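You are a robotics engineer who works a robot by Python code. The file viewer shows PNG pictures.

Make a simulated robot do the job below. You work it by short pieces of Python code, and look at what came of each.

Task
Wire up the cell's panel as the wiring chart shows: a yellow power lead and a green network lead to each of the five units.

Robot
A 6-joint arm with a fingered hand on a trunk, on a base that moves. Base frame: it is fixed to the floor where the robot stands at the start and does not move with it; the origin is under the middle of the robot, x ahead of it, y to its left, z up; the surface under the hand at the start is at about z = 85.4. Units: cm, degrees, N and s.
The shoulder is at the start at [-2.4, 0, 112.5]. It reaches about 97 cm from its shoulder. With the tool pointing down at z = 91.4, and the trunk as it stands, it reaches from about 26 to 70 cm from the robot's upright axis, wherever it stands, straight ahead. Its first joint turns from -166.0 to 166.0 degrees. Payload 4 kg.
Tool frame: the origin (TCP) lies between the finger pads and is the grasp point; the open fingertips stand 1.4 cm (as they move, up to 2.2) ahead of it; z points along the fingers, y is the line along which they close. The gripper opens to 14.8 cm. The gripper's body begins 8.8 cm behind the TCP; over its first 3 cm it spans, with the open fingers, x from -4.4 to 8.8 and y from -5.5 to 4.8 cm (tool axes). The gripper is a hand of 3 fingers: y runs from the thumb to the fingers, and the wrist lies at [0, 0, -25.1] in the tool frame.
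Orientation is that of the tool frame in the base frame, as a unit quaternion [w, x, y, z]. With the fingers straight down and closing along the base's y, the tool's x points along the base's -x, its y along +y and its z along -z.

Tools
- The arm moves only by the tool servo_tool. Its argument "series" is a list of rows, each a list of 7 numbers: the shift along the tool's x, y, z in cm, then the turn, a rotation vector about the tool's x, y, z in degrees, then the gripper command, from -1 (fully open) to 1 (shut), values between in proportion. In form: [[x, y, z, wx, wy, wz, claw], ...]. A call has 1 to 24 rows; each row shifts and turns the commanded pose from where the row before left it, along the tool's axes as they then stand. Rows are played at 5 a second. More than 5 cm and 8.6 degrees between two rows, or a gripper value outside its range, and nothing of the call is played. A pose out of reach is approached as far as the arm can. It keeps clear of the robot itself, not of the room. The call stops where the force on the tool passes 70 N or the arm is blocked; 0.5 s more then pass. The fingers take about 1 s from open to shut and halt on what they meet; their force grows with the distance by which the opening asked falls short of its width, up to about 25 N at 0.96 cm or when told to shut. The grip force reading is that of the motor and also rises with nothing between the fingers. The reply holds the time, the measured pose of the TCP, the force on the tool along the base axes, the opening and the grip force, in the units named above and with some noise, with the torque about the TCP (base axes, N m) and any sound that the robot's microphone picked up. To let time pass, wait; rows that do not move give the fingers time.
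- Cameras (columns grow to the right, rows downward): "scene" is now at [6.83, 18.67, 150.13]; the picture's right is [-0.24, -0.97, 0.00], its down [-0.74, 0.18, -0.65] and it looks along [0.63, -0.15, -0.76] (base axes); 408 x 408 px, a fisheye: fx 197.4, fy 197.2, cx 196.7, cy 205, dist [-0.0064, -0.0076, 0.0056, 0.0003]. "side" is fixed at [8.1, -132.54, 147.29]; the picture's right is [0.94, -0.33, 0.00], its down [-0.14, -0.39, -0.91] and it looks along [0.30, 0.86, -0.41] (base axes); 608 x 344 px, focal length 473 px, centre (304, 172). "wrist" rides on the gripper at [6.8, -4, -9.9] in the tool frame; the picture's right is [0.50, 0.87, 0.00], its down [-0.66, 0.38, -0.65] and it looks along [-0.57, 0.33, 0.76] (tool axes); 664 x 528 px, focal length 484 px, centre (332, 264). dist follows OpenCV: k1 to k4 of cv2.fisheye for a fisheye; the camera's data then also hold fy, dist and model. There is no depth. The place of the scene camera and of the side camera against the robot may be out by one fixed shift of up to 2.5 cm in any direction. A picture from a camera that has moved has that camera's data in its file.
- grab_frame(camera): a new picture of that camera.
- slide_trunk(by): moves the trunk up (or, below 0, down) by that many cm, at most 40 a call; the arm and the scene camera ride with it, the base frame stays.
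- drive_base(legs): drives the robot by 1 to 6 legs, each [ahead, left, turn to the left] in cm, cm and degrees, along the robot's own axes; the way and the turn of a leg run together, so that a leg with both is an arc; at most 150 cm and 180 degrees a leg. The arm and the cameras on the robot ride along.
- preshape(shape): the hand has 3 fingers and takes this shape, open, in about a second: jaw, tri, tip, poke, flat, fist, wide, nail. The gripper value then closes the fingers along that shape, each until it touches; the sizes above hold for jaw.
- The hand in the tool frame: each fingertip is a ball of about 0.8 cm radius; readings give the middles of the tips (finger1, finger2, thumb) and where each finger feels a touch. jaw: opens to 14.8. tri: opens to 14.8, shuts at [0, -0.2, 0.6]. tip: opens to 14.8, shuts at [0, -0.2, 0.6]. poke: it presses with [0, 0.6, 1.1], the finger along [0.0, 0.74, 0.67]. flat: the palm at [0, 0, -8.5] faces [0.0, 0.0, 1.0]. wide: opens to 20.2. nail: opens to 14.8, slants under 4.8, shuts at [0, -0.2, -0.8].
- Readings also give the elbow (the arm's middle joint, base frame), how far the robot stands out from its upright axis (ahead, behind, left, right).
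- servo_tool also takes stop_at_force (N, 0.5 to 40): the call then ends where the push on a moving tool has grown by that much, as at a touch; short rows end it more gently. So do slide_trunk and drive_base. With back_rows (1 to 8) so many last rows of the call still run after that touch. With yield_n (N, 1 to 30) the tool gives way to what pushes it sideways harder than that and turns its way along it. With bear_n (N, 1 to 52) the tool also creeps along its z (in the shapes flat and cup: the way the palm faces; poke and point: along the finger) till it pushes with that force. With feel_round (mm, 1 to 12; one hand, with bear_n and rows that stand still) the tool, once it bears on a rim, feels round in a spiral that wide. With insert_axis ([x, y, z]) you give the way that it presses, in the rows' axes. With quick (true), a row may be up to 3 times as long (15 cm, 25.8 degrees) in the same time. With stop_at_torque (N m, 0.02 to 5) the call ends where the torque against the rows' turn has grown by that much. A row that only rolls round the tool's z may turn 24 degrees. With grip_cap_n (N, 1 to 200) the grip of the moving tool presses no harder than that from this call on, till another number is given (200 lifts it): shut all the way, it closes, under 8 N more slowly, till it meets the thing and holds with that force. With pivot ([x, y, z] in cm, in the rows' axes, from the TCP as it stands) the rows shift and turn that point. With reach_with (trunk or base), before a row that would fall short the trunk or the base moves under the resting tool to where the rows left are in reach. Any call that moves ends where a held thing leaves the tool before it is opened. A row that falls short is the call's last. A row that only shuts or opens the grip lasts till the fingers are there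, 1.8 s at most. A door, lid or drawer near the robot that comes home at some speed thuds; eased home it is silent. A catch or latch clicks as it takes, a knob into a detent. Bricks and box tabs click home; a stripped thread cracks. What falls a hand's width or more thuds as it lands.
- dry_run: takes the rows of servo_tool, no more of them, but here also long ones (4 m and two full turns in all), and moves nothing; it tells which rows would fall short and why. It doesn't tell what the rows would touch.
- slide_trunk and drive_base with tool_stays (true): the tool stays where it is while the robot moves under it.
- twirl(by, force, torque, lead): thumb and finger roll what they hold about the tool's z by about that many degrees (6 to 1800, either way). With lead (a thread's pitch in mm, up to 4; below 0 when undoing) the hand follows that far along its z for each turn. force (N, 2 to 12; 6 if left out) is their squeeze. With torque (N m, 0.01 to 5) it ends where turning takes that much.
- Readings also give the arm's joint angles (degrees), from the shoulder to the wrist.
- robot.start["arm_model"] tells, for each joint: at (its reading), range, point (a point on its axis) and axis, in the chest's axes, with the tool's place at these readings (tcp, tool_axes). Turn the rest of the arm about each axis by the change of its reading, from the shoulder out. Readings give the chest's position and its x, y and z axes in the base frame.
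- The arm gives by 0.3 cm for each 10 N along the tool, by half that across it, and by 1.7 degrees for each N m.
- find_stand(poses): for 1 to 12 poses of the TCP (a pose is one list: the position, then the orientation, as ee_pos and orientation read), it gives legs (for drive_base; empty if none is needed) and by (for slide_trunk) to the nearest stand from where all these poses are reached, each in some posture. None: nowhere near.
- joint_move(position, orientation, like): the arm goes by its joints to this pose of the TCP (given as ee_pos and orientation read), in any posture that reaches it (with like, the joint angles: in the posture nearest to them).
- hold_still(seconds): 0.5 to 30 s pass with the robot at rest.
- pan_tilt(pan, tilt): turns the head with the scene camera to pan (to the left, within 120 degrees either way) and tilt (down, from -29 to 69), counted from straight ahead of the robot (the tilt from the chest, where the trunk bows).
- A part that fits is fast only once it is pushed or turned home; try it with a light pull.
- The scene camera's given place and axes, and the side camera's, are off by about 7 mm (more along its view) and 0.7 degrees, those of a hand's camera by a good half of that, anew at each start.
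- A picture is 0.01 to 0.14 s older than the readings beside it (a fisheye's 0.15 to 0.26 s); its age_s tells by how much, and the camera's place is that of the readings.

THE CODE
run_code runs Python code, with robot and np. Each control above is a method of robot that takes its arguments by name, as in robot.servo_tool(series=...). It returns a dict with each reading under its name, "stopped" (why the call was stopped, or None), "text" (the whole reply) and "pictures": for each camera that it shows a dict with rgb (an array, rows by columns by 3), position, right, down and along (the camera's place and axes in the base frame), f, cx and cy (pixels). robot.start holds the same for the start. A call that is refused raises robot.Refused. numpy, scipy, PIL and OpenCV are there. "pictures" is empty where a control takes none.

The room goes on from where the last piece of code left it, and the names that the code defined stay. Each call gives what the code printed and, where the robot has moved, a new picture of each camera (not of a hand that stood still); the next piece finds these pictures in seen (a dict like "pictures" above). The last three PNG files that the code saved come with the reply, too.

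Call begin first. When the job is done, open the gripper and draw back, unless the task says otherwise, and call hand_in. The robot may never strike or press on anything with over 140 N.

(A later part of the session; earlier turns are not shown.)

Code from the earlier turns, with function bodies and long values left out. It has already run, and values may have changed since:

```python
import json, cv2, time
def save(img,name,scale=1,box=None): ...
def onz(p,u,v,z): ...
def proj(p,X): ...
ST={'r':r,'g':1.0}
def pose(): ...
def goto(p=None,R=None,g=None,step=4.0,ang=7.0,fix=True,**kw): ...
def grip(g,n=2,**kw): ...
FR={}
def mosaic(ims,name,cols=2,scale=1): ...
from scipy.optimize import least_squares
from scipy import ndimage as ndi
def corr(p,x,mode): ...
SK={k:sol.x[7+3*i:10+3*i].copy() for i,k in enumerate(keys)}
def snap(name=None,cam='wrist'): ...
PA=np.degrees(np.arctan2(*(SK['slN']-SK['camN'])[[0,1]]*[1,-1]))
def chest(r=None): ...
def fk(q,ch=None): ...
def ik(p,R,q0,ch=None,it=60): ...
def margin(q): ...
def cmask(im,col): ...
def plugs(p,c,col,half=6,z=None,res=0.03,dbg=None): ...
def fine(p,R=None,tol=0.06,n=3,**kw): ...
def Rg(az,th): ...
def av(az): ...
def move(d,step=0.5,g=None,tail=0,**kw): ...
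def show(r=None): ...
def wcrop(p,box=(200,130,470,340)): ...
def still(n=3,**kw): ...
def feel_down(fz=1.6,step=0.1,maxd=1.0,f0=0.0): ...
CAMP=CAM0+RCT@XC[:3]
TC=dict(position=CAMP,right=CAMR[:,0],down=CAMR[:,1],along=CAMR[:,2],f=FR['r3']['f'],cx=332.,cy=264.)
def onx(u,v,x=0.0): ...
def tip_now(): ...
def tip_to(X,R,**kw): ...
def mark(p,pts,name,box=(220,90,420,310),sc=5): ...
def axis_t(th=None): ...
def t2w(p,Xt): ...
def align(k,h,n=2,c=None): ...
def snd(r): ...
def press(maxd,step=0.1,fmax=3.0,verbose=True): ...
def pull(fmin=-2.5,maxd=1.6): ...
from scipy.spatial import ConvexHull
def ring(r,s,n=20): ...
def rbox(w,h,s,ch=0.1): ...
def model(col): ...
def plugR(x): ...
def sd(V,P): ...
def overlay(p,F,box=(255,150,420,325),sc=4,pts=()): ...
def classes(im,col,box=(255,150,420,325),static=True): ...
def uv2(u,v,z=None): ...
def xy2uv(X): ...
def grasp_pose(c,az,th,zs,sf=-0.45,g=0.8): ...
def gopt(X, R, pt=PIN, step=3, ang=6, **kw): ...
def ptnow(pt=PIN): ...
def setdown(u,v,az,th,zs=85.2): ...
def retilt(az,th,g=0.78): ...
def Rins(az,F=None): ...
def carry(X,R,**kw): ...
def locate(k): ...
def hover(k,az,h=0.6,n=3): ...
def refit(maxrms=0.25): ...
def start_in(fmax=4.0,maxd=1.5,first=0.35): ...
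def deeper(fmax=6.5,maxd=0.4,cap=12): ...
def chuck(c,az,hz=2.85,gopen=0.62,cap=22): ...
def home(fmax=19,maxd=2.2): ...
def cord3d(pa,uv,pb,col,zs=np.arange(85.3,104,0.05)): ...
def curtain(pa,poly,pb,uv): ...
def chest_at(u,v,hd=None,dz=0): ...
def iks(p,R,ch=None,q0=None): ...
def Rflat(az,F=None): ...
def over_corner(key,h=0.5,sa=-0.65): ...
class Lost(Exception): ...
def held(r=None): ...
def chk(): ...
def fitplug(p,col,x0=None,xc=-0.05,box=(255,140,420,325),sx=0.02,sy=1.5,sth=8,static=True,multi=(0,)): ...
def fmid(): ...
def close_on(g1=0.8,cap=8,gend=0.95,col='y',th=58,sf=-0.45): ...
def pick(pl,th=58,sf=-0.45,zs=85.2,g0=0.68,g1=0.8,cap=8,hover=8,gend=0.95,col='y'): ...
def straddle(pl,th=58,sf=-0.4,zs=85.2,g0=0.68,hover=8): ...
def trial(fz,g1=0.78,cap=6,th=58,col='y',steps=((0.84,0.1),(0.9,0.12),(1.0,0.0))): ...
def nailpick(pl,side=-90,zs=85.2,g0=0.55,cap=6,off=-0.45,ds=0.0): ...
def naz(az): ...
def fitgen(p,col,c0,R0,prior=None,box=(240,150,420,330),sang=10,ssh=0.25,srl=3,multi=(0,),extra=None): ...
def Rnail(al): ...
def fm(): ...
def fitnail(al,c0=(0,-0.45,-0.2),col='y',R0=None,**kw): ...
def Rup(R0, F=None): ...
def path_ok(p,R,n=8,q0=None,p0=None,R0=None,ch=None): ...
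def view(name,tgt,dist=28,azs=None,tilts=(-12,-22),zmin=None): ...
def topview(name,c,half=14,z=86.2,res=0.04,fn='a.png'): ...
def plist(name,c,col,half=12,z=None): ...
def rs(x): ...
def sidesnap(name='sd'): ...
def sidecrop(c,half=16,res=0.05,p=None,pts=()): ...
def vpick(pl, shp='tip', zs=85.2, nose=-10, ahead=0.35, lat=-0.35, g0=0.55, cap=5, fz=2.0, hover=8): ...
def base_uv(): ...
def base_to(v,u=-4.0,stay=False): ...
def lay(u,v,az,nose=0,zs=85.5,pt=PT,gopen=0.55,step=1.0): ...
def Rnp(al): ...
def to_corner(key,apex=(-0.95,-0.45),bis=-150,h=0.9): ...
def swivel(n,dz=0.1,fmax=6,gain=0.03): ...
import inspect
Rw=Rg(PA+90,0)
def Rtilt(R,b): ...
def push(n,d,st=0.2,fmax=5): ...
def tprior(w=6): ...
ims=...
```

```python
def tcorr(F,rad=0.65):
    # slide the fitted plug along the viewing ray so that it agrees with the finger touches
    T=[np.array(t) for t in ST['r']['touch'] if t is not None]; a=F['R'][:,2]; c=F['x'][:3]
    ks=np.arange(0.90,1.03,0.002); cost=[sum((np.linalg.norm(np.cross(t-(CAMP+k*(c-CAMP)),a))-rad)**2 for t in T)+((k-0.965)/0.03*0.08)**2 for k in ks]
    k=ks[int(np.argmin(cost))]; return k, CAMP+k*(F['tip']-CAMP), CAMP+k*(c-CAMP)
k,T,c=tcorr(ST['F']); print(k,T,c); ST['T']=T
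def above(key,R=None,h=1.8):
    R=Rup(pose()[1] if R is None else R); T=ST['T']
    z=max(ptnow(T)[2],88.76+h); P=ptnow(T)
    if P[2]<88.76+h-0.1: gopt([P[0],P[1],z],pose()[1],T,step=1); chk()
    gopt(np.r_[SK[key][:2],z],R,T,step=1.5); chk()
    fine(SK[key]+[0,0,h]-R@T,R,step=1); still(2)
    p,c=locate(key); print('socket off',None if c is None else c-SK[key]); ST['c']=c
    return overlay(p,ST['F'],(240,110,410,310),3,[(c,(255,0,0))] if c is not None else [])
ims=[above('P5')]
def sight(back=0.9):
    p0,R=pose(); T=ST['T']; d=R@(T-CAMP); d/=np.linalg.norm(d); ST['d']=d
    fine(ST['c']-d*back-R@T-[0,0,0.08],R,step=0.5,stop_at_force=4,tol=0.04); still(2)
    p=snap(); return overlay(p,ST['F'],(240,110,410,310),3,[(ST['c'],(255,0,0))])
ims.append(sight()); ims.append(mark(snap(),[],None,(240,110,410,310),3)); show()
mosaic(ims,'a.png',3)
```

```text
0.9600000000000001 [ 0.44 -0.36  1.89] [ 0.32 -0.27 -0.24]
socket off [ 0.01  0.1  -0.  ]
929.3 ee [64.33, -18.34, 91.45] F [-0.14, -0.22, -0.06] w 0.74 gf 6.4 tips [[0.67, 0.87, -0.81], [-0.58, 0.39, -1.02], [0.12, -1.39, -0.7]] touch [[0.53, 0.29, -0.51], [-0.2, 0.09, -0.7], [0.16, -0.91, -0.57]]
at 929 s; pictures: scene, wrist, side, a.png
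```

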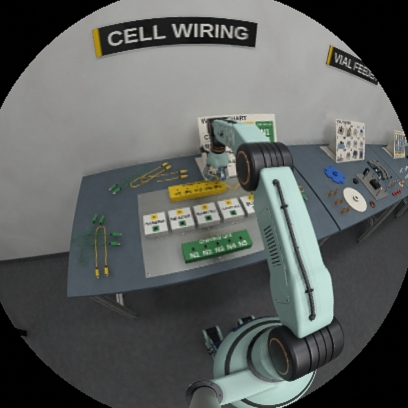

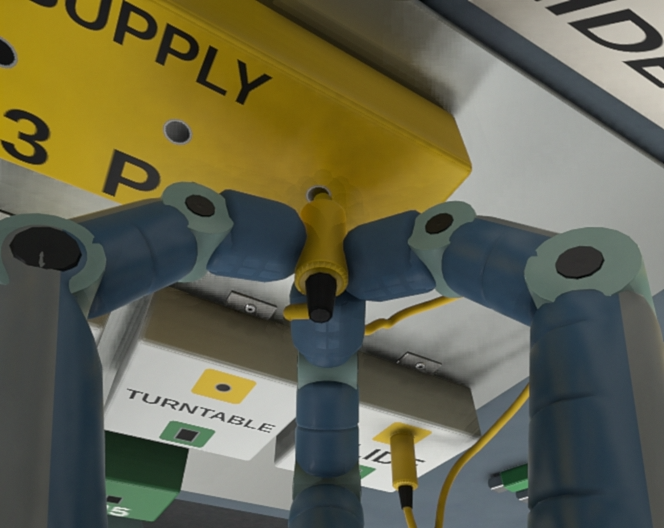

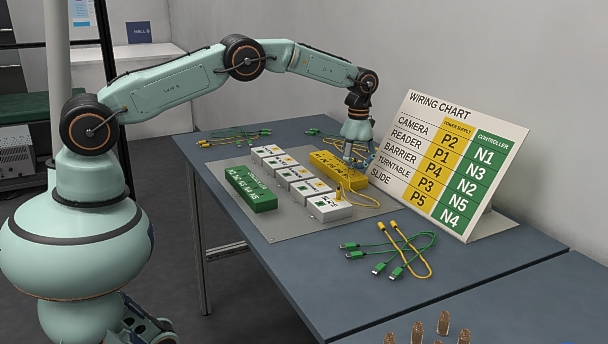

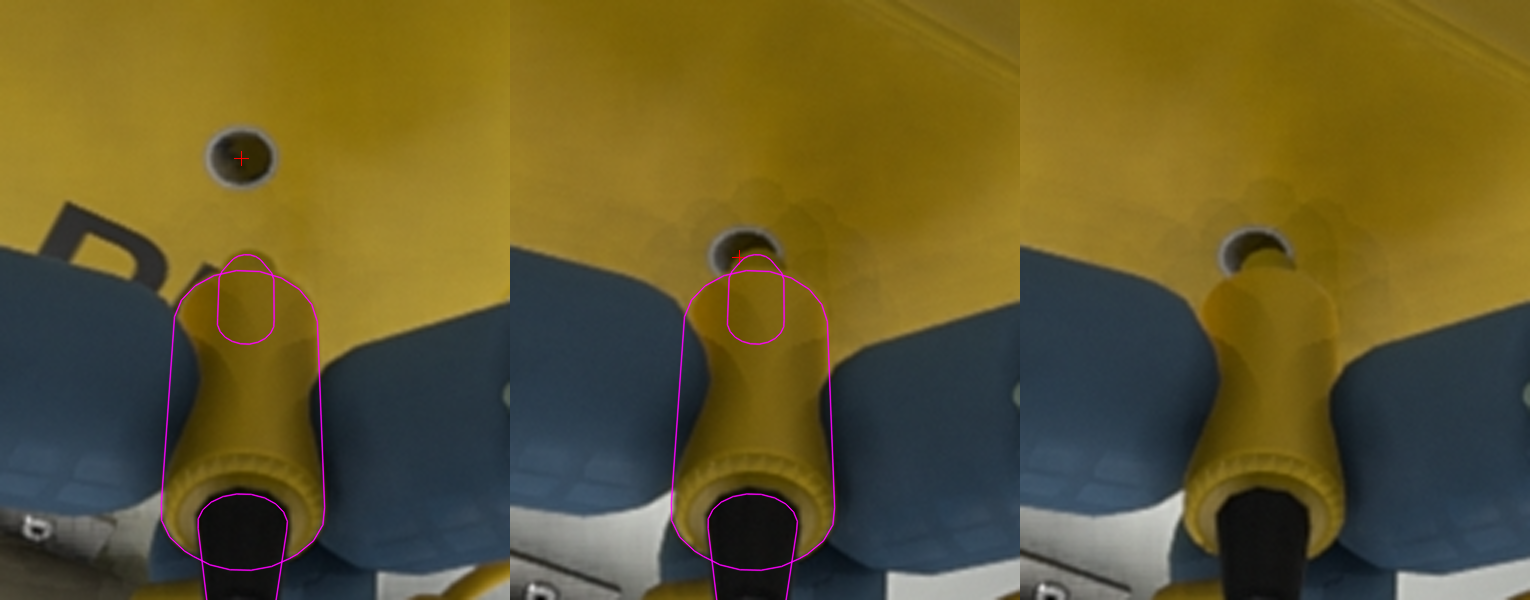

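```python
def plugmask(F,shape,dil=2):
    m=np.zeros(shape[:2],np.uint8); M=model(F['col'])
    for k in('body','rel','tip'):
        V=proj(TC,M[k]@F['R'].T+F['x'][:3]); V=V[ConvexHull(V).vertices]; cv2.fillPoly(m,[np.round(V).astype(np.int32)],1)
    return ndi.binary_dilation(m>0,iterations=dil)
def sockfit(p,c0,r=0.385):
    u0=proj(p,c0)[0]; x0,y0=np.round(u0).astype(int); H=24
    im=p['rgb'][y0-H:y0+H,x0-H:x0+H].astype(float); m=plugmask(ST['F'],p['rgb'].shape,3)[y0-H:y0+H,x0-H:x0+H]
    ys,xs=np.mgrid[y0-H:y0+H,x0-H:x0+H]; P=np.stack([xs.ravel(),ys.ravel()],1).astype(float)
    th=np.linspace(0,2*np.pi,36,endpoint=False); C=np.stack([np.cos(th),np.sin(th),0*th],1)
    V=proj(p,c0+r*C); d0=sd(V,P)
    Y=(im[...,0]+im[...,1])/2-im[...,2]
    bg=np.median(Y.ravel()[(d0>5)&(d0<9)&~m.ravel()]); g=np.clip((0.85-Y/bg)/0.45,0,1).ravel()
    best=None
    for s0 in [(0,0),(4,0),(-4,0),(0,4),(0,-4)]:
        x=np.array(s0,float)
        for soft in(2,0.8):
            sel=(~m.ravel())&(np.abs(sd(V+x,P))<(6 if soft>1 else 3.5))
            if sel.sum()<30: break
            so=least_squares(lambda x:1/(1+np.exp(np.clip(sd(V+x,P[sel])/soft,-30,30)))-g[sel],x,max_nfev=12); x=so.x
        else:
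            e=np.sqrt(np.mean(so.fun**2))
            if best is None or e<best[0]: best=(e,x)
    e,x=best; return onz(p,u0+x,88.76),e,V+x
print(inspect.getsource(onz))
def aimfix(n=3,tol=0.04):
    for i in range(n+1):
        p=snap(); c,e,V=sockfit(p,ST['c']); c=np.ravel(c)
        uT=proj(TC,ST['T']-0.08*ST['F']['R'][:,2])[0]; X=np.ravel(onz(p,uT,88.76)); err=c-X
        print('aim err',np.round(err[:2],3),'fit %.2f'%e); ST['c']=c
        if np.linalg.norm(err)<tol or i==n or e>0.3: break
        move(err*0.8,0.3,tail=2)
    im=overlay(p,ST['F'],(280,150,370,240),5)
    cv2.polylines(im,[np.round(((V-(280,150)+0.5)*5-0.5)*8).astype(np.int32)],True,(0,255,255),1,cv2.LINE_AA,3)
    return im
ims=[aimfix()]
mosaic(ims,'a.png',3)
```

```text
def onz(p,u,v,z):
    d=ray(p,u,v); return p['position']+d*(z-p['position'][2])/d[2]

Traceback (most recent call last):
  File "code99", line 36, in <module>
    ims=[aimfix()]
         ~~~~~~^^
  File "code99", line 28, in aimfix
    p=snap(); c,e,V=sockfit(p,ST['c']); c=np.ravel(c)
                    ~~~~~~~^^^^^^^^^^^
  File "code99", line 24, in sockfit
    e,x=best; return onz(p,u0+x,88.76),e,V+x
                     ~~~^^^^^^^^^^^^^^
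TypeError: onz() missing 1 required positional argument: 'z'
at 929 s; pictures: none, as the robot has not moved
```

```python
_onz=onz
def onz(p,u,v,z=None):
    if z is None: return _onz(p,u[0],u[1],v)
    return _onz(p,u,v,z)
ims=[aimfix()]
mosaic(ims,'a.png',3)
```

```text
aim err [0.08 0.22] fit 0.15
aim err [-0.03  0.02] fit 0.13
at 930 s; pictures: scene, wrist, side, a.png
```

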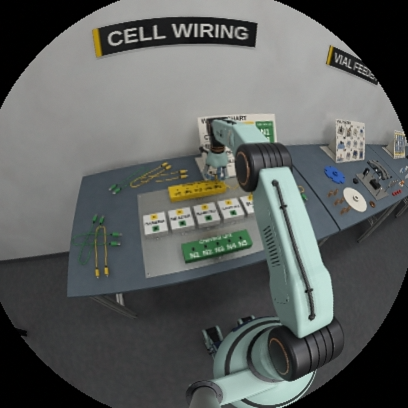

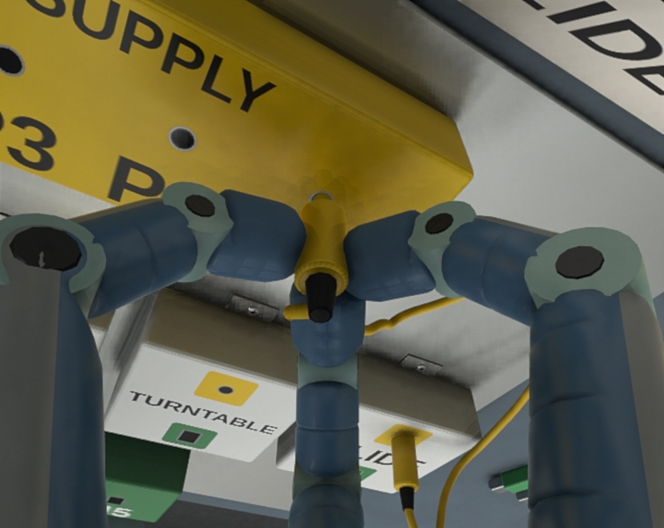

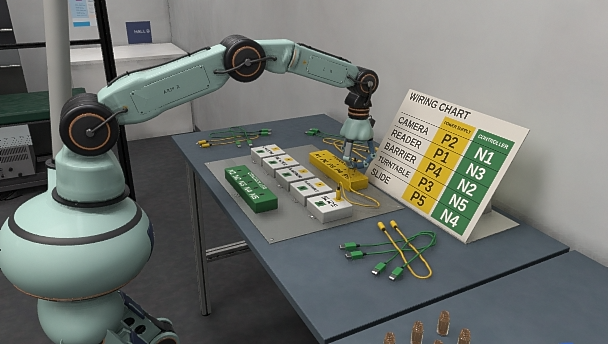

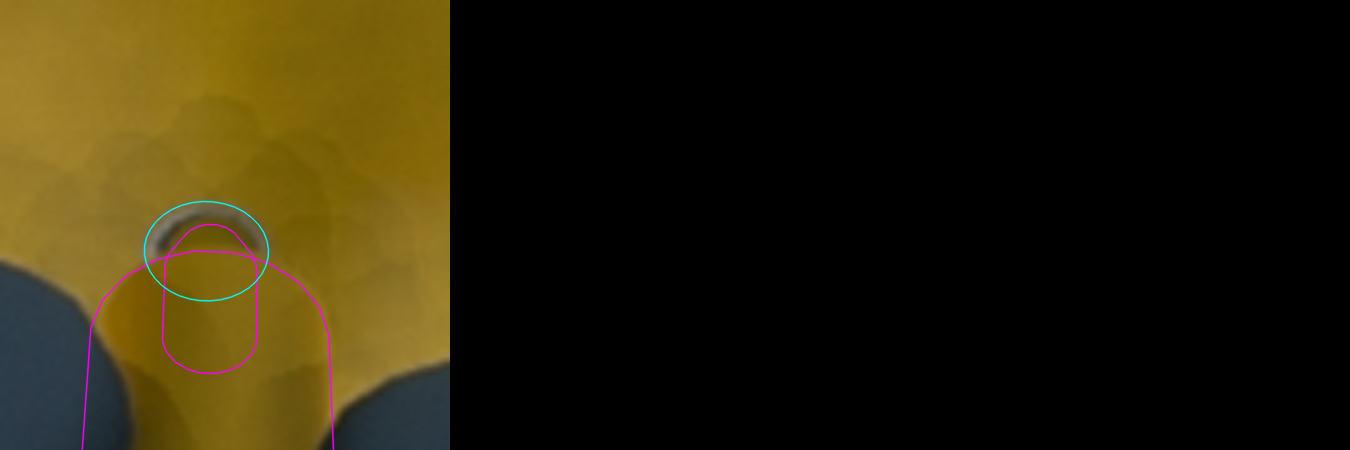

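```python
def tz(): return ptnow(ST['T'])[2]-88.76
def slide_in(fth=1.2,maxd=1.6,st=0.13):
    f0=still(3); out=[]; d=0
    move(ST['d']*0.3,0.3,tail=1); d=0.3
    while d<maxd:
        move(ST['d']*st,0.3,tail=3); d+=st; f=fm()-f0; out.append('%.2f %s'%(tz(),np.round(f,1)))
        if np.linalg.norm(f)>fth: break
    print('; '.join(out)); ST['f0']=f0
    return overlay(snap(),ST['F'],(280,150,370,240),5)
def sink(fmax=5,maxd=0.8,st=0.1):
    d=0;out=[]
    while d<maxd:
        f=fm()-ST['f0']; lat=np.clip(f[:2]*0.03,-0.06,0.06)*(np.abs(f[:2])>0.6)
        move([lat[0],lat[1],-st],0.3,tail=3); d+=st; f=fm()-ST['f0']; out.append('%.2f %s%s'%(tz(),np.round(f,1),snd(ST['r']) or ''))
        if f[2]>fmax: break
    print('; '.join(out)); show()
    return overlay(snap(),ST['F'],(280,150,370,240),5)
ims=[slide_in()]; ims.append(sink(4.5))
mosaic(ims,'a.png',2)
```

```text
0.22 [-0.1 -0.6 -0.1]; 0.30 [-0.  -0.2 -0.3]; 0.03 [-0.1  0.1 -0.2]; -0.04 [-0.1 -1.  -0.2]; -0.02 [-0.6 -0.8  1.8]
-0.25 [-0.  -0.4  3.3]; -0.30 [-0.5 -0.2  3.3]; -0.24 [-0.9  0.4  4.2]; -0.37 [-0.5  0.3  5.6]
939.3 ee [63.99, -18.45, 90.31] F [-0.44, 0.36, 5.63] w 0.75 gf 5.9 tips [[0.74, 0.87, -0.96], [-0.58, 0.39, -1.02], [0.12, -1.39, -0.7]] touch [[0.49, 0.36, -0.3], [-0.19, 0.02, -0.64], [0.12, -0.9, -0.5]]
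at 939 s; pictures: scene, wrist, side, a.png
```

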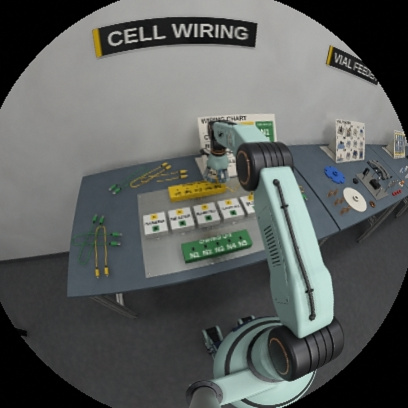

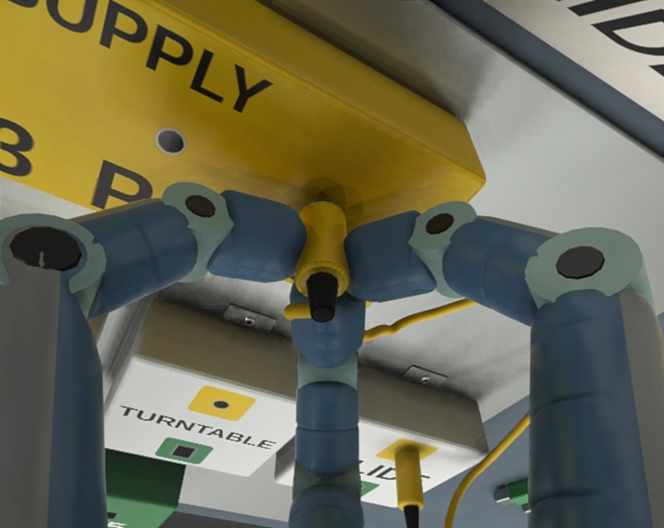

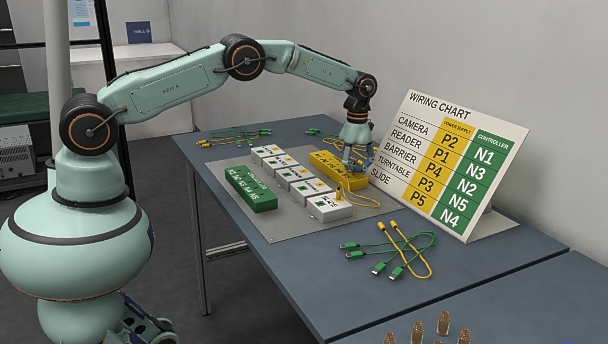

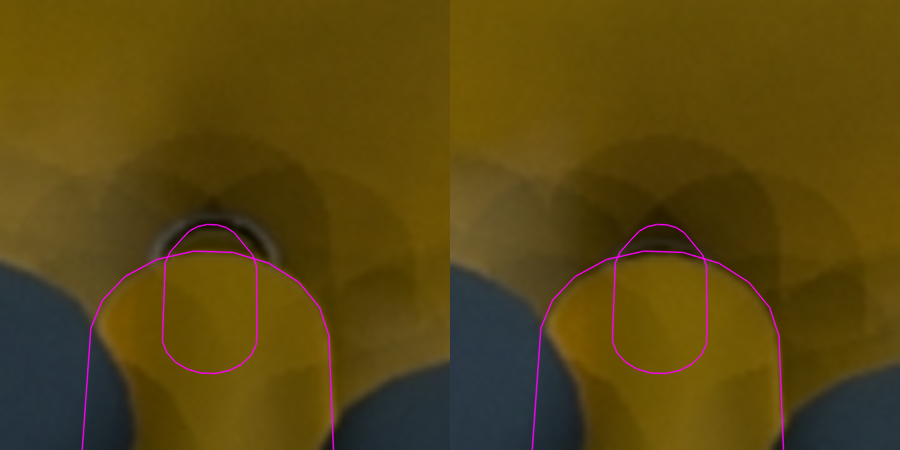

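```python
grip(1.0,3,grip_cap_n=12); show()
grip(1.0,3,grip_cap_n=20); show()
ims=[overlay(snap(),ST['F'],(250,150,400,330),3)]
h=home(19); show()
ims.append(overlay(snap(),ST['F'],(250,150,400,330),3))
mosaic(ims,'a.png',2)
```

```text
940.0 ee [63.98, -18.44, 90.28] F [0.02, 0.23, 5.04] w 0.75 gf 12.2 tips [[0.74, 0.87, -0.96], [-0.58, 0.39, -1.02], [0.12, -1.39, -0.7]] touch [[0.38, 0.31, -0.39], [-0.27, 0.02, -0.49], [0.17, -0.89, -0.39]]
940.7 ee [63.85, -18.33, 90.29] F [-1.25, 1.01, 4.3] w 0.65 gf 20.0 tips [[0.44, 0.89, -1.0], [-0.58, 0.39, -1.02], [0.12, -1.39, -0.7]] touch [[0.11, 0.44, -0.69], [-0.09, 0.18, -0.45], [0.31, -0.82, -0.43]]
1.52 [-2.   2.2  6.6]; 1.41 [-2.4  3.9  7. ]; 1.38 [-1.4  2.7  7.6]; 1.20 [-2.5  2.4 10.2]; 1.27 [-2.3  1.8 10.6]; 0.63 [-6.1 -0.6  6. ]; 0.45 [-3.8  1.7  3.8]; 0.46 [-3.8  0.7  6.1]; 0.42 [-3.7  2.3  8.1]; 0.13 [-3.9 -0.3  5.9]; 0.09 [-3.4 -0.3  6.3]; -0.01 [-4.2 -1.2  7.4]; -0.12 [-4.1 -0.6  8.8]; -0.13 [-3.8 -0.3 10.6]; -0.14 [-1.9 -0.6 14. ]
954.8 ee [63.33, -18.28, 88.62] F [-1.89, -0.65, 14.05] w 0.0 gf 19.9 tips [[-0.45, 0.63, -0.93], [-0.6, -0.06, -0.96], [-0.1, -0.96, -1.03]] touch None
at 955 s; pictures: scene, wrist, side, a.png
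```

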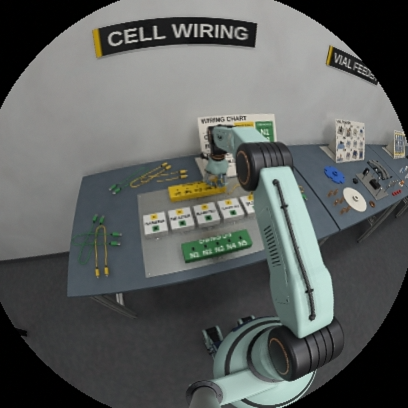

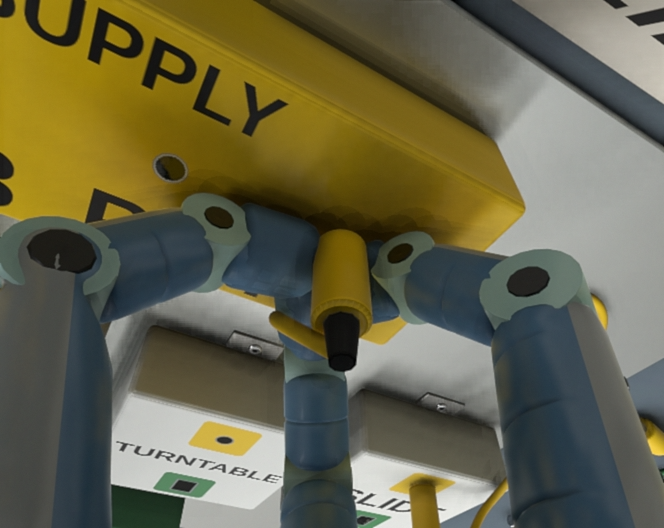

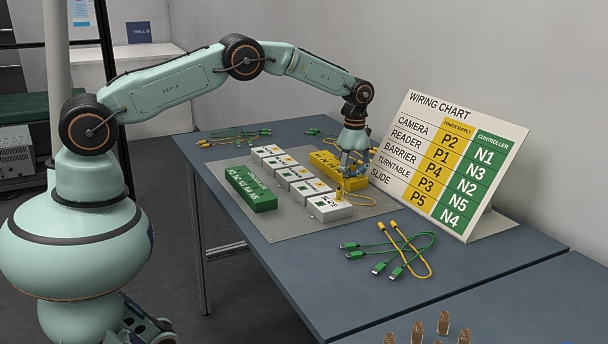

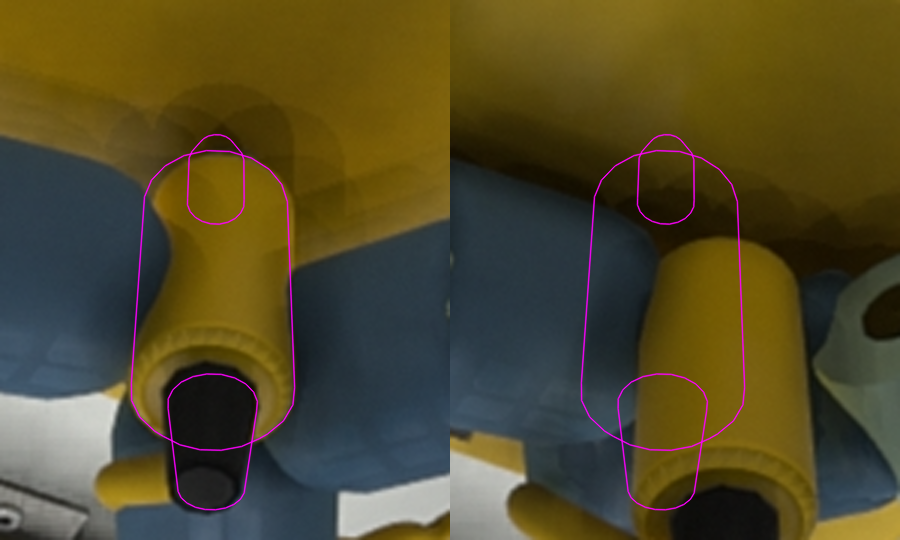

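```python
p0,R0=pose()
move([0,0,0.5],0.25,tail=3,grip_cap_n=4); show()
move(R0@[-0.4,0,0]+[0,0,0.2],0.2,tail=3); show()
p=snap('n1'); p0,R0=pose()
cs=R0.T@(ST['c']+[0,0,1.6]-p0); print(cs)
F=fitgen(p,'y',cs,R0.T@np.array([[1,0,0],[0,-1,0],[0,0,-1.]]),box=(260,190,420,400),ssh=0.6); print(F['x'],F['rms'], t2w(p,F['tip'])-ST['c'])
mosaic([overlay(p,F,(240,190,440,400),3),mark(p,[],None,(240,190,440,400),3)],'a.png',2)
print(ST['r']['text'])
```

```text
956.1 ee [63.35, -18.31, 88.63] F [-3.09, -1.01, 5.65] w 0.0 gf 3.8 tips [[-0.24, 0.73, -0.86], [-0.5, 0.01, -1.03], [-0.03, -1.0, -0.9]] touch None
957.4 ee [63.06, -18.45, 88.86] F [0.69, -1.26, 2.77] w 0.0 gf 4.2 tips [[-0.1, 0.63, -0.83], [-0.61, 0.05, -0.84], [-0.03, -1.0, -0.9]] touch None
[ 1.05 -0.   -1.56]
[ 1.57 -0.36 -1.67 12.65 23.37  0.  ] 0.4606001304612492 [ 1.48  0.72 -0.42]
time: 957.4
ee_pos: [63.06, -18.45, 88.86]
orientation: [0.02, 0.997, 0.065, -0.024]
contact_force: [0.2, -1.7, 3.0]
mean force: [0.69, -1.26, 2.77]
torque: [0.07, 0.01, -0.02]
grip_width: 0.0
gripper_force: 4.2
shape: nail
fingertips: [[-0.1, 0.63, -0.83], [-0.61, 0.05, -0.84], [-0.03, -1.0, -0.9]]
joint angles: [3.5, 56.3, 0.0, 52.5, -1.9, 66.5, 87.6]
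elbow: [31.52, -19.66, 125.53]
joints allow a turn about the tool's z of: [80.0, -260.0]
trunk travel left (down, up): [-27.6, 4.1]
robot x, y, heading: [-1.28, -21.96, 7.6]
stands out: [74.2, 27.8, 35.0, 26.0]
chest position: [-6.61, -22.74, 113.05]
chest axes: [[0.9825, 0.1321, -0.1315], [-0.1332, 0.9911, 0.0001], [0.1304, 0.0174, 0.9913]]
head pan, tilt: [-13.9, 50.0]
at 957 s; pictures: scene, wrist, side, a.png
```

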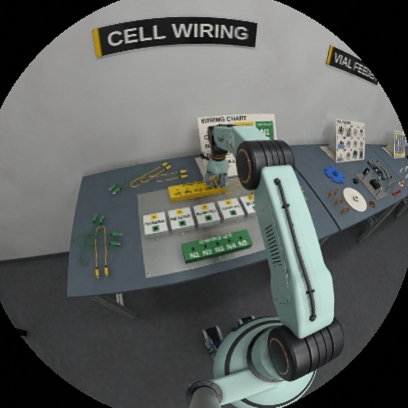

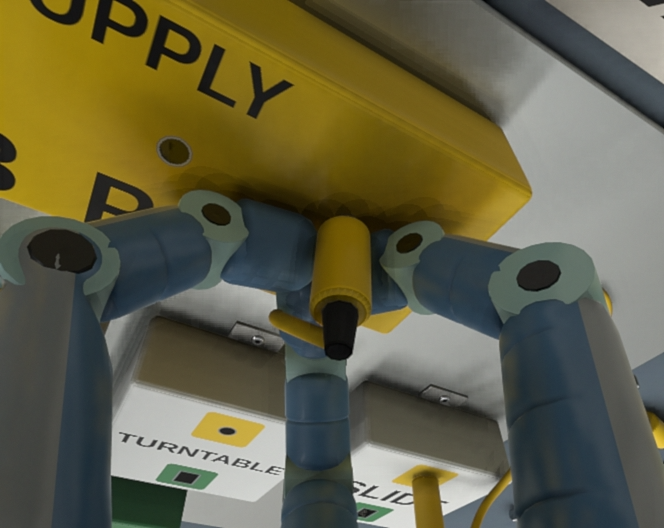

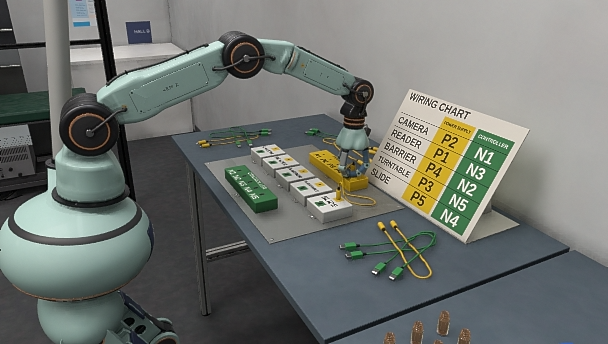

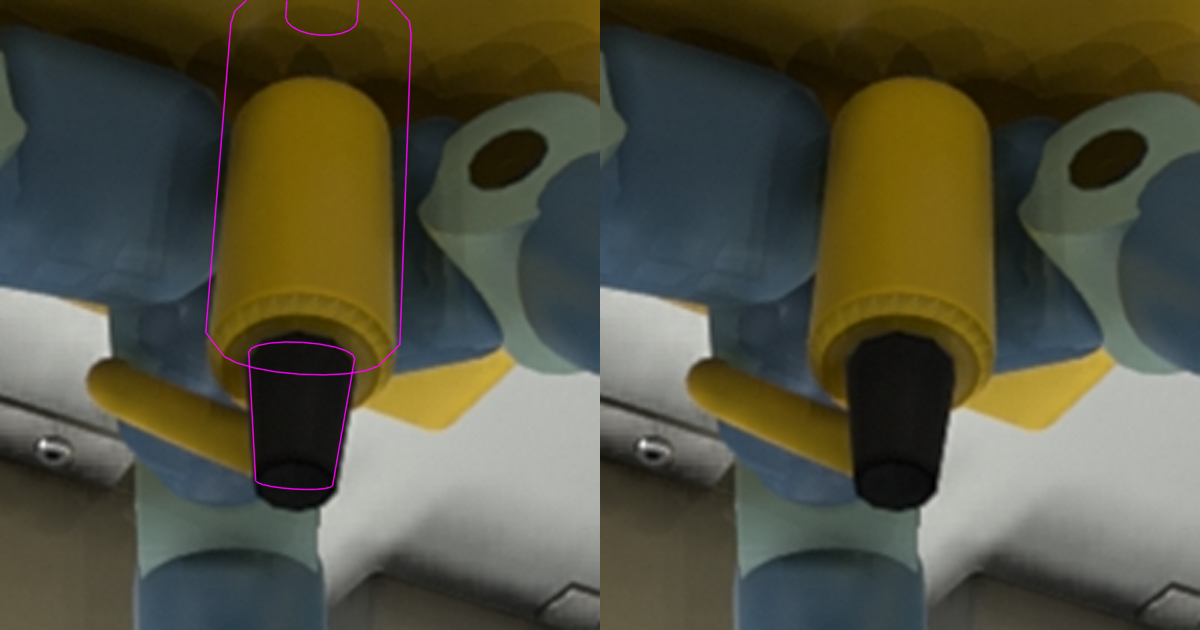

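```python
p=FR['n1']; p0,R0=pose()
for dep in(0.3,0.45,0.6):
    A=onz(p,338.3,352.3,88.76+0.9-dep+3.41); B=onz(p,344,215.7,88.76+0.9-dep); e=(p['position']-B)[:2]; B[:2]-=0.62*e/np.linalg.norm(e)
    print(dep,A,B,R0.T@(A-p0),R0.T@(B-p0))
print(ST['c'])
cP=np.r_[(A[:2]+B[:2])/2,88.76]
move([0,0,0.4],0.2,tail=2); show()
p0,R0=pose(); cur=R0.T@(cP-p0); print(cur)
d=R0@np.array([cur[0]-1.75,cur[1]+1.2,0]); d[2]=0.1
move(d,0.25,tail=3); show()
ims=[mark(snap(),[],None,(220,150,460,400),2)]
grip(0.85,3); grip(0.6,3); show()
ims.append(mark(snap(),[(cP,(255,0,0))],None,(220,150,460,400),2))
mosaic(ims,'a.png',2)
```

```text
0.3 [ 64.36 -18.12  92.77] [ 64.45 -18.31  89.36] [ 1.14 -0.01 -3.98] [ 1.37  0.06 -0.57]
0.45 [ 64.19 -18.25  92.62] [ 64.36 -18.38  89.21] [ 0.96  0.09 -3.81] [ 1.28  0.12 -0.41]
0.6 [ 64.03 -18.38  92.47] [ 64.26 -18.46  89.06] [ 0.78  0.19 -3.65] [ 1.18  0.18 -0.25]
[ 64.17 -18.25  88.76]
STOPPED: stopped in row 3: the held thing left the tool; the commanded pose is now the measured one
958.3 ee [63.02, -18.46, 88.77] F [-0.4, -0.7, 0.0] w 0.0 gf 3.8 tips [[-0.05, 0.59, -0.76], [-0.61, 0.05, -0.84], [-0.03, -1.1, -0.79]] touch None
[ 1.12  0.11 -0.04]
960.2 ee [62.5, -19.88, 88.96] F [0.08, -0.06, 0.66] w 0.0 gf 4.1 tips [[0.03, 0.52, -0.84], [-0.61, 0.05, -0.84], [-0.03, -1.1, -0.79]] touch None
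962.8 ee [62.5, -19.88, 88.95] F [0.31, 0.02, 0.1] w 2.95 gf 0.0 tips [[1.94, 1.12, -0.82], [-2.0, 1.21, -0.77], [0.03, -2.29, -0.77]] touch None
at 963 s; pictures: scene, wrist, side, a.png
```

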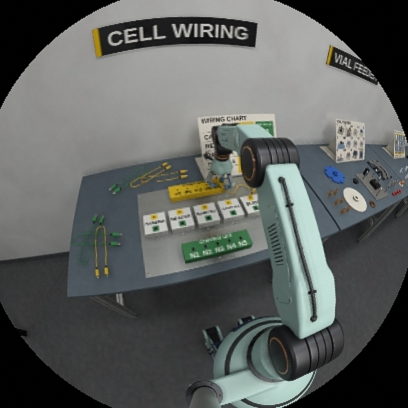

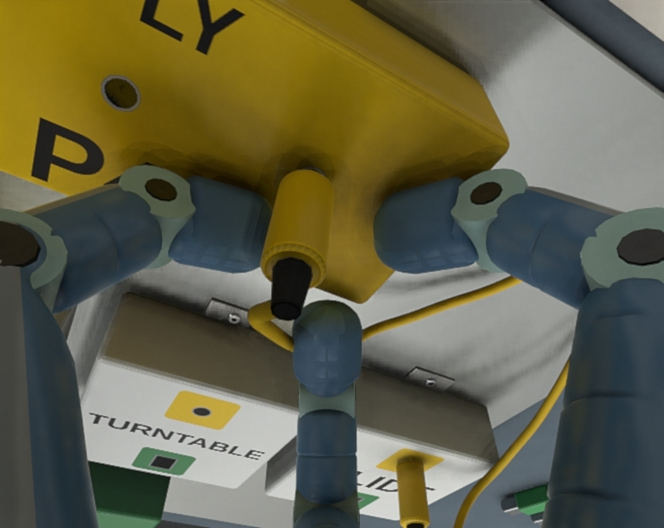

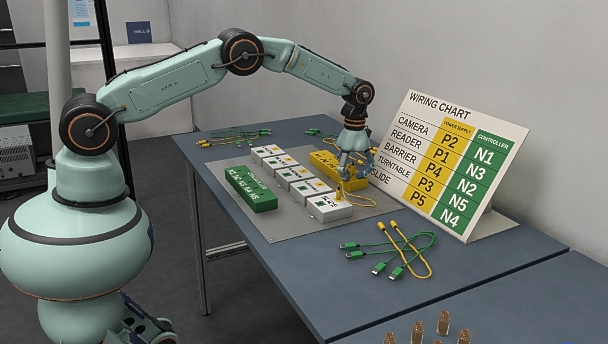

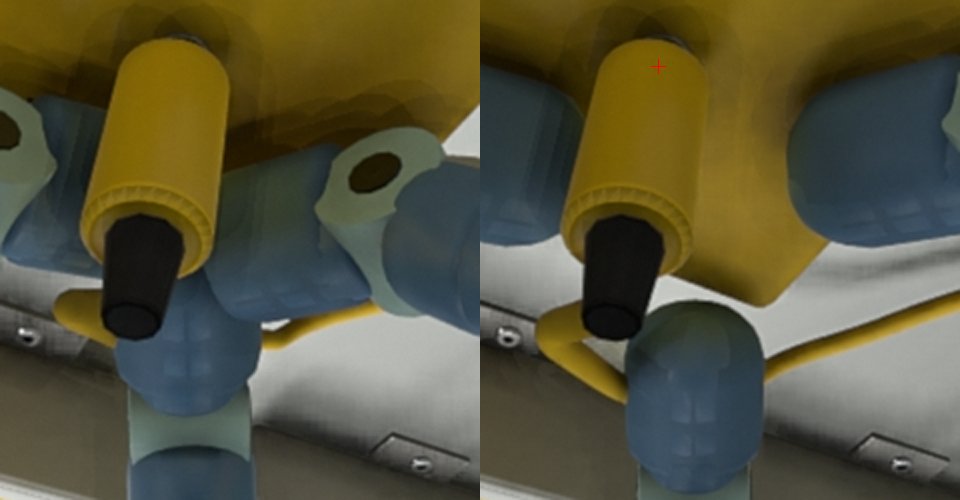

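```python
Rv=Rg(PA+90,0)
move([0,0,1.3],0.4,tail=1)
fine(cP+[0,0,1.5],Rv,step=0.4,ang=3); show()
ims=[mark(snap(),[(cP,(255,0,0)),(ptnow(np.array([0,0,-0.8])),(0,255,255))],None,(240,150,420,380),2.5)]
grip(1.0,5,grip_cap_n=6); show()
ims.append(mark(snap(),[],None,(240,150,420,380),2.5))
mosaic(ims,'a.png',2)
```

```text
967.2 ee [64.17, -18.41, 90.07] F [-0.3, -0.4, -0.8] w 2.97 gf 0.0 tips [[1.94, 1.12, -0.82], [-1.84, 1.26, -0.74], [0.03, -2.29, -0.77]] touch None
969.4 ee [64.2, -18.4, 90.08] F [0.13, -1.13, 0.36] w 1.03 gf 6.1 tips [[0.79, 0.48, -0.84], [-0.61, 0.44, -0.83], [-0.03, -1.8, -0.78]] touch [[0.61, -0.04, -0.34], [-0.32, -0.08, -0.29], [0.19, -1.32, -0.86]]
at 969 s; pictures: scene, wrist, side, a.png
```

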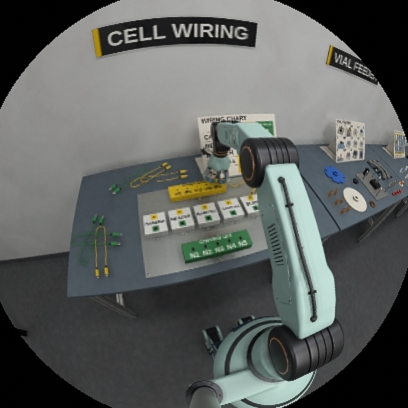

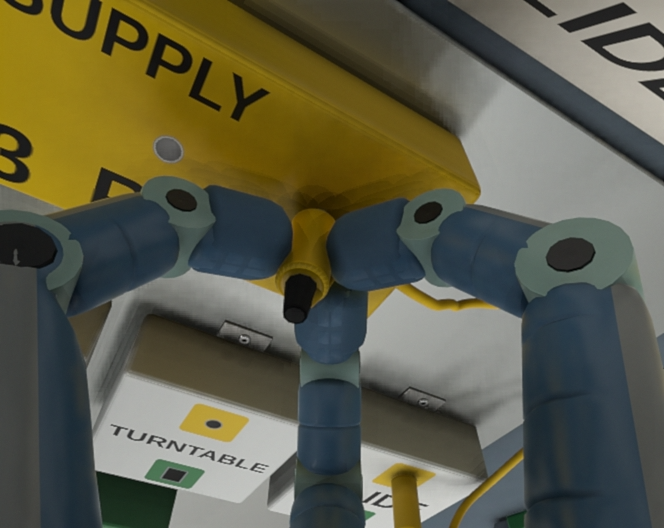

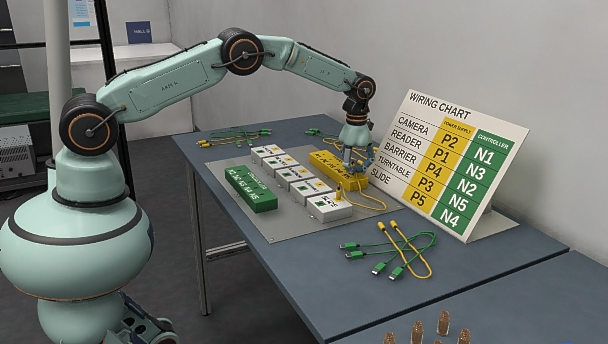

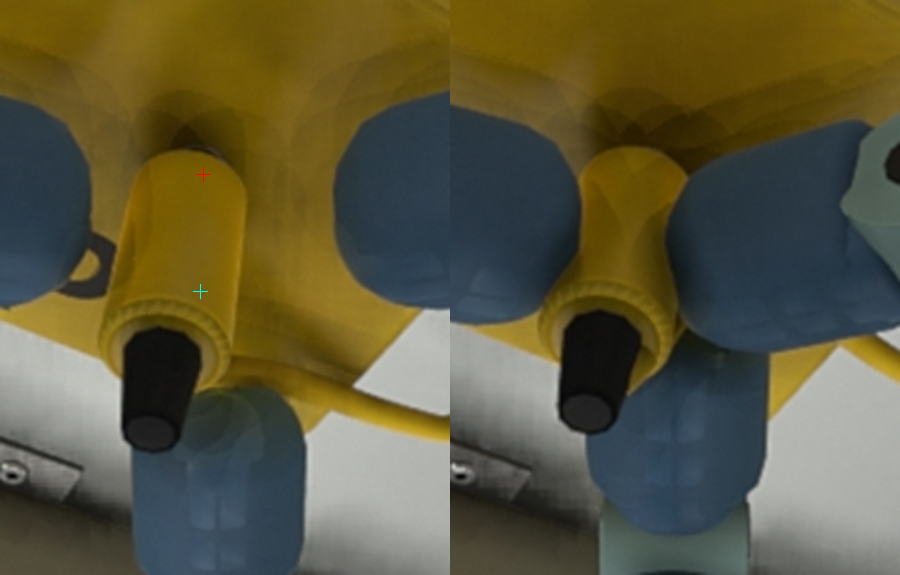

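```python
def gcen():
    # centre of the gripped round body, from the three tips (circumcentre)
    T=np.array(ST['r']['fingertips'])[:,:2]; A=2*(T[1:]-T[0]); b=(T[1:]**2).sum(1)-(T[0]**2).sum()
    c=np.linalg.solve(A,b); return c,np.linalg.norm(T[0]-c)
def regrip(gopen=0.72,cap=5,dz=0.0):
    c,r=gcen(); R=pose()[1]
    grip(gopen,3)
    move(R@[c[0],c[1],0]+[0,0,dz],0.3,tail=1)
    grip(1.0,5,grip_cap_n=cap); show(); c2,r2=gcen(); print('centre',c,'->',c2,r2); return c2
print(gcen())
c2=regrip()
ims=[mark(snap(),[(cP,(255,0,0))],None,(240,150,420,380),2.5)]
if np.linalg.norm(c2)>0.25:
    c2=regrip(); ims.append(mark(snap(),[(cP,(255,0,0))],None,(240,150,420,380),2.5))
mosaic(ims,'a.png',2)
```

```text
(array([ 0.12, -0.57]), np.float64(1.2427561935875462))
973.5 ee [64.13, -17.82, 90.28] F [0.33, -0.38, 0.64] w 0.82 gf 3.0 tips [[1.09, 0.72, -0.79], [-1.14, 0.58, -0.8], [-0.01, -1.15, -0.86]] touch [[0.6, 0.37, -0.83], [-0.61, 0.41, -0.68], [0.08, -0.46, -0.91]]
centre [ 0.12 -0.57] -> [0.01 0.1 ] 1.2470841951767486
at 974 s; pictures: scene, wrist, side, a.png
```

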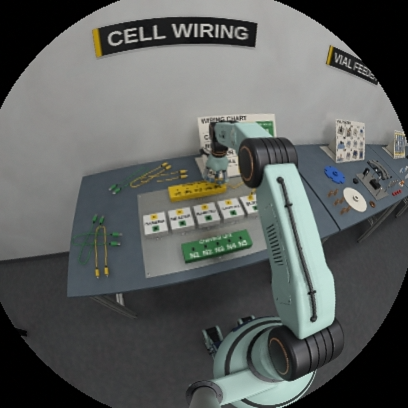

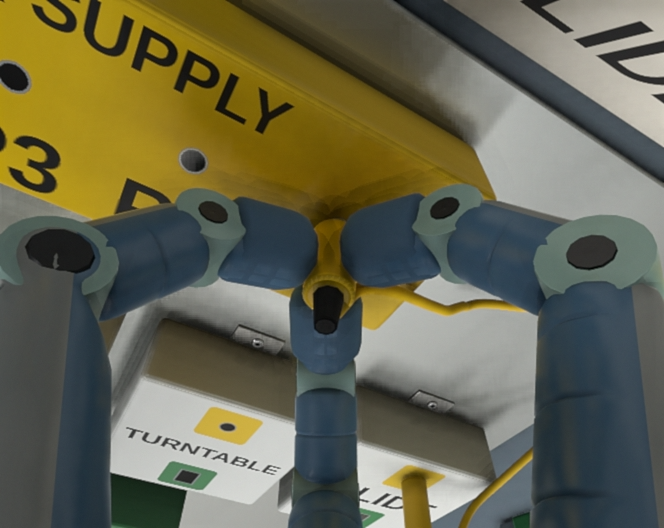

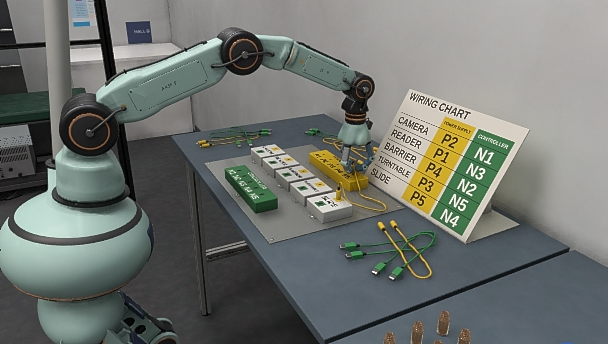

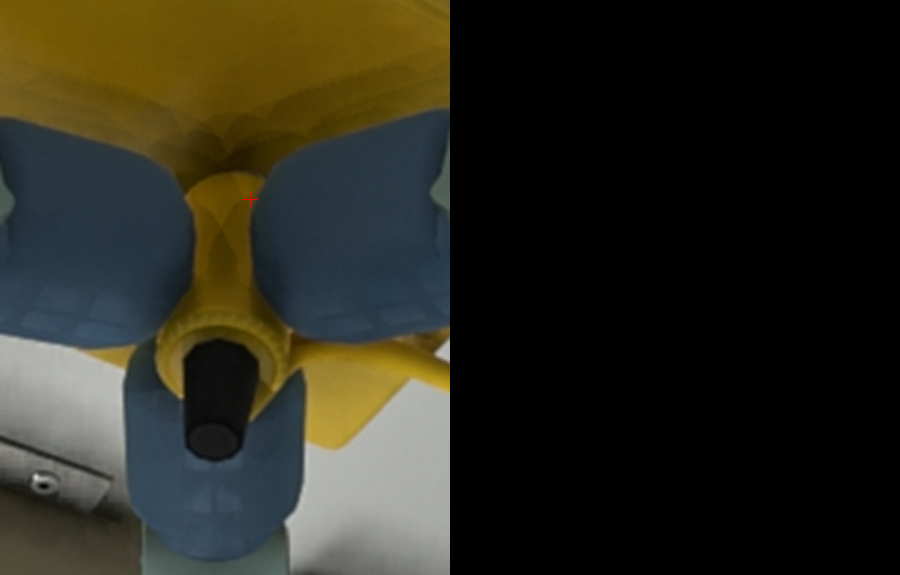

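```python
def home2(fmax=18,maxd=1.6,st=0.12):
    d=0;heard=False;out=[]; T0=np.array(ST['r']['fingertips']); z0=pose()[0][2]
    while d<maxd:
        f=fm(); lat=np.clip(f[:2]*0.02,-0.05,0.05)*(np.abs(f[:2])>0.8)
        r=move([lat[0],lat[1],-st],0.3,tail=3); d+=st; f=fm(); sn=snd(r); heard|=bool(sn)
        dev=np.abs(np.array(r['fingertips'])-T0)[:,:2].max()
        out.append('%.2f %s d%.1f%s'%(r['ee_pos'][2]-88.76,np.round(f,1),dev,sn or ''))
        if f[2]>fmax or (heard and f[2]>14) or dev>0.45 or not held() or r['ee_pos'][2]-88.76<0.3: break
    print('; '.join(out)); show(); return heard
grip(1.0,3,grip_cap_n=8)
p0,R0=pose(); c,_=gcen()
d=cP-(p0+R0@[c[0],c[1],0]); d[2]=-0.15; print(d)
move(d,0.15,tail=3); show()
ims=[mark(snap(),[(cP,(255,0,0))],None,(240,150,420,380),2.5)]
grip(1.0,3,grip_cap_n=17); show()
h=home2()
ims.append(mark(snap(),[(cP,(255,0,0))],None,(240,150,420,380),2.5))
mosaic(ims,'a.png',2)
```

```text
[-0.01 -0.49 -0.15]
975.7 ee [64.03, -18.22, 90.24] F [0.75, 2.62, 4.42] w 0.86 gf 8.0 tips [[1.11, 0.64, -0.83], [-1.14, 0.58, -0.8], [-0.01, -1.14, -0.87]] touch [[0.6, 0.28, -0.78], [-0.55, 0.46, -0.81], [0.0, -0.56, -0.7]]
976.4 ee [64.04, -18.2, 90.22] F [0.71, 2.79, 3.61] w 0.85 gf 16.6 tips [[1.11, 0.57, -0.86], [-1.04, 0.63, -0.81], [-0.01, -1.14, -0.87]] touch [[0.64, 0.41, -0.62], [-0.54, 0.4, -0.72], [0.03, -0.6, -0.45]]
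1.46 [-1.2  2.7  4.2] d0.0; 1.44 [-0.4  2.6  5.6] d0.0; 1.28 [-1.6  2.4  7.8] d0.0; 1.23 [-0.9  1.   9.7] d0.1; 1.18 [-0.3  0.6 11.3] d0.1; 0.95 [0.2 1.8 9.7] d0.1['heard: snap']; 0.79 [-1.9  1.4  8.9] d0.1; 0.76 [ 0.2  2.  10.1] d0.1; 0.74 [ 0.3  1.  12.3] d0.1; 0.79 [-0.   0.6 14.4] d0.1
985.4 ee [64.05, -18.13, 89.55] F [-0.03, 0.57, 14.36] w 0.91 gf 17.0 tips [[1.11, 0.57, -0.86], [-0.97, 0.52, -0.89], [-0.01, -1.14, -0.87]] touch [[0.63, 0.42, -0.46], [-0.46, 0.33, -0.48], [0.05, -0.51, -0.58]]
at 985 s; pictures: scene, wrist, side, a.png
```

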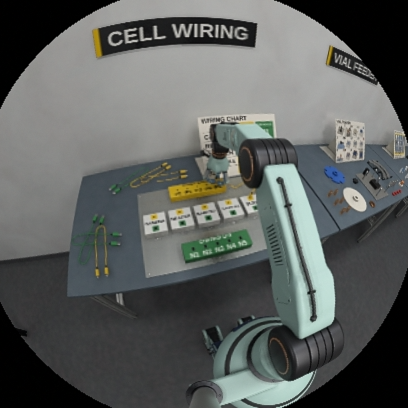

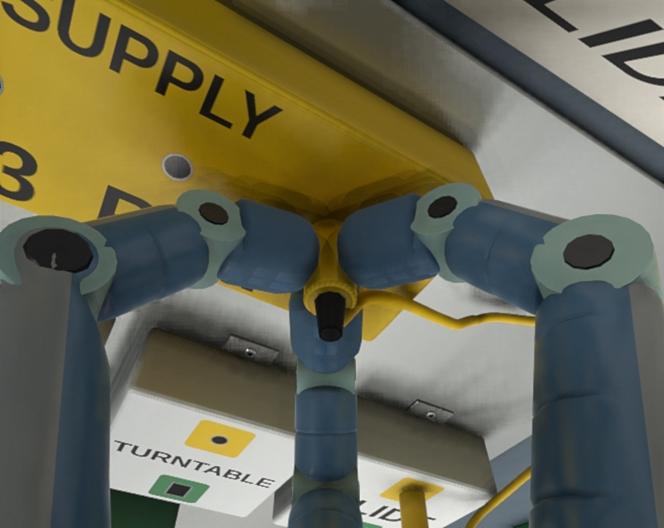

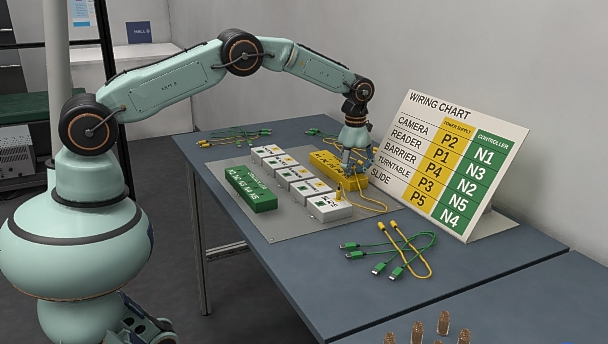

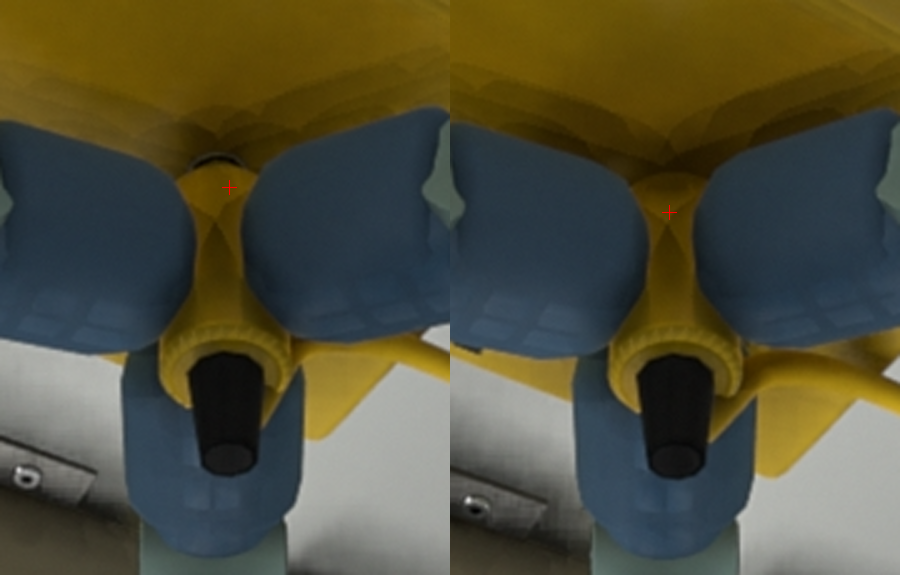

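```python
def release(test=True,up=6.5,gopen=0.62):
    ok=pull(-2.0) if test else None
    if test and ok: move([0,0,-0.1],0.1,tail=1)
    grip(0.8,2,grip_cap_n=6); grip(gopen,3); 
    r=move([0,0,2.5],0.5,tail=1,stop_at_force=3); r=move([0,0,up-2.5],1.0,tail=2,stop_at_force=3); show()
    return ok
print(release())
save(snap()['rgb'],'a.png')
p=view('v1',uv2(52,-48,86),dist=30)
im=topview('v1',uv2(52,-48,86),half=20,res=0.05,fn='b.png')
plist('v1',uv2(52,-50,86),'y',half=16); plist('v1',uv2(48,-58,86),'g',half=16)
```

```text
pull 1.20 [ 1.29  0.06 -2.98]
1003.1 ee [64.06, -18.06, 96.68] F [-0.11, -0.31, 0.38] w 2.78 gf 0.1 tips [[1.88, 1.12, -0.75], [-1.9, 1.1, -0.81], [-0.03, -2.15, -0.8]] touch None
True
goto err 0.327890587685065 0.11453976058689494
  plug [ 42.05 -58.52] az 178.4 2.65 2.07
  plug [ 42.75 -54.87] az -178.4 2.62 1.95
  plug [ 43.93 -64.98] az -142.6 2.76 1.87
at 1006 s; pictures: scene, wrist, side, a.png, b.png
```

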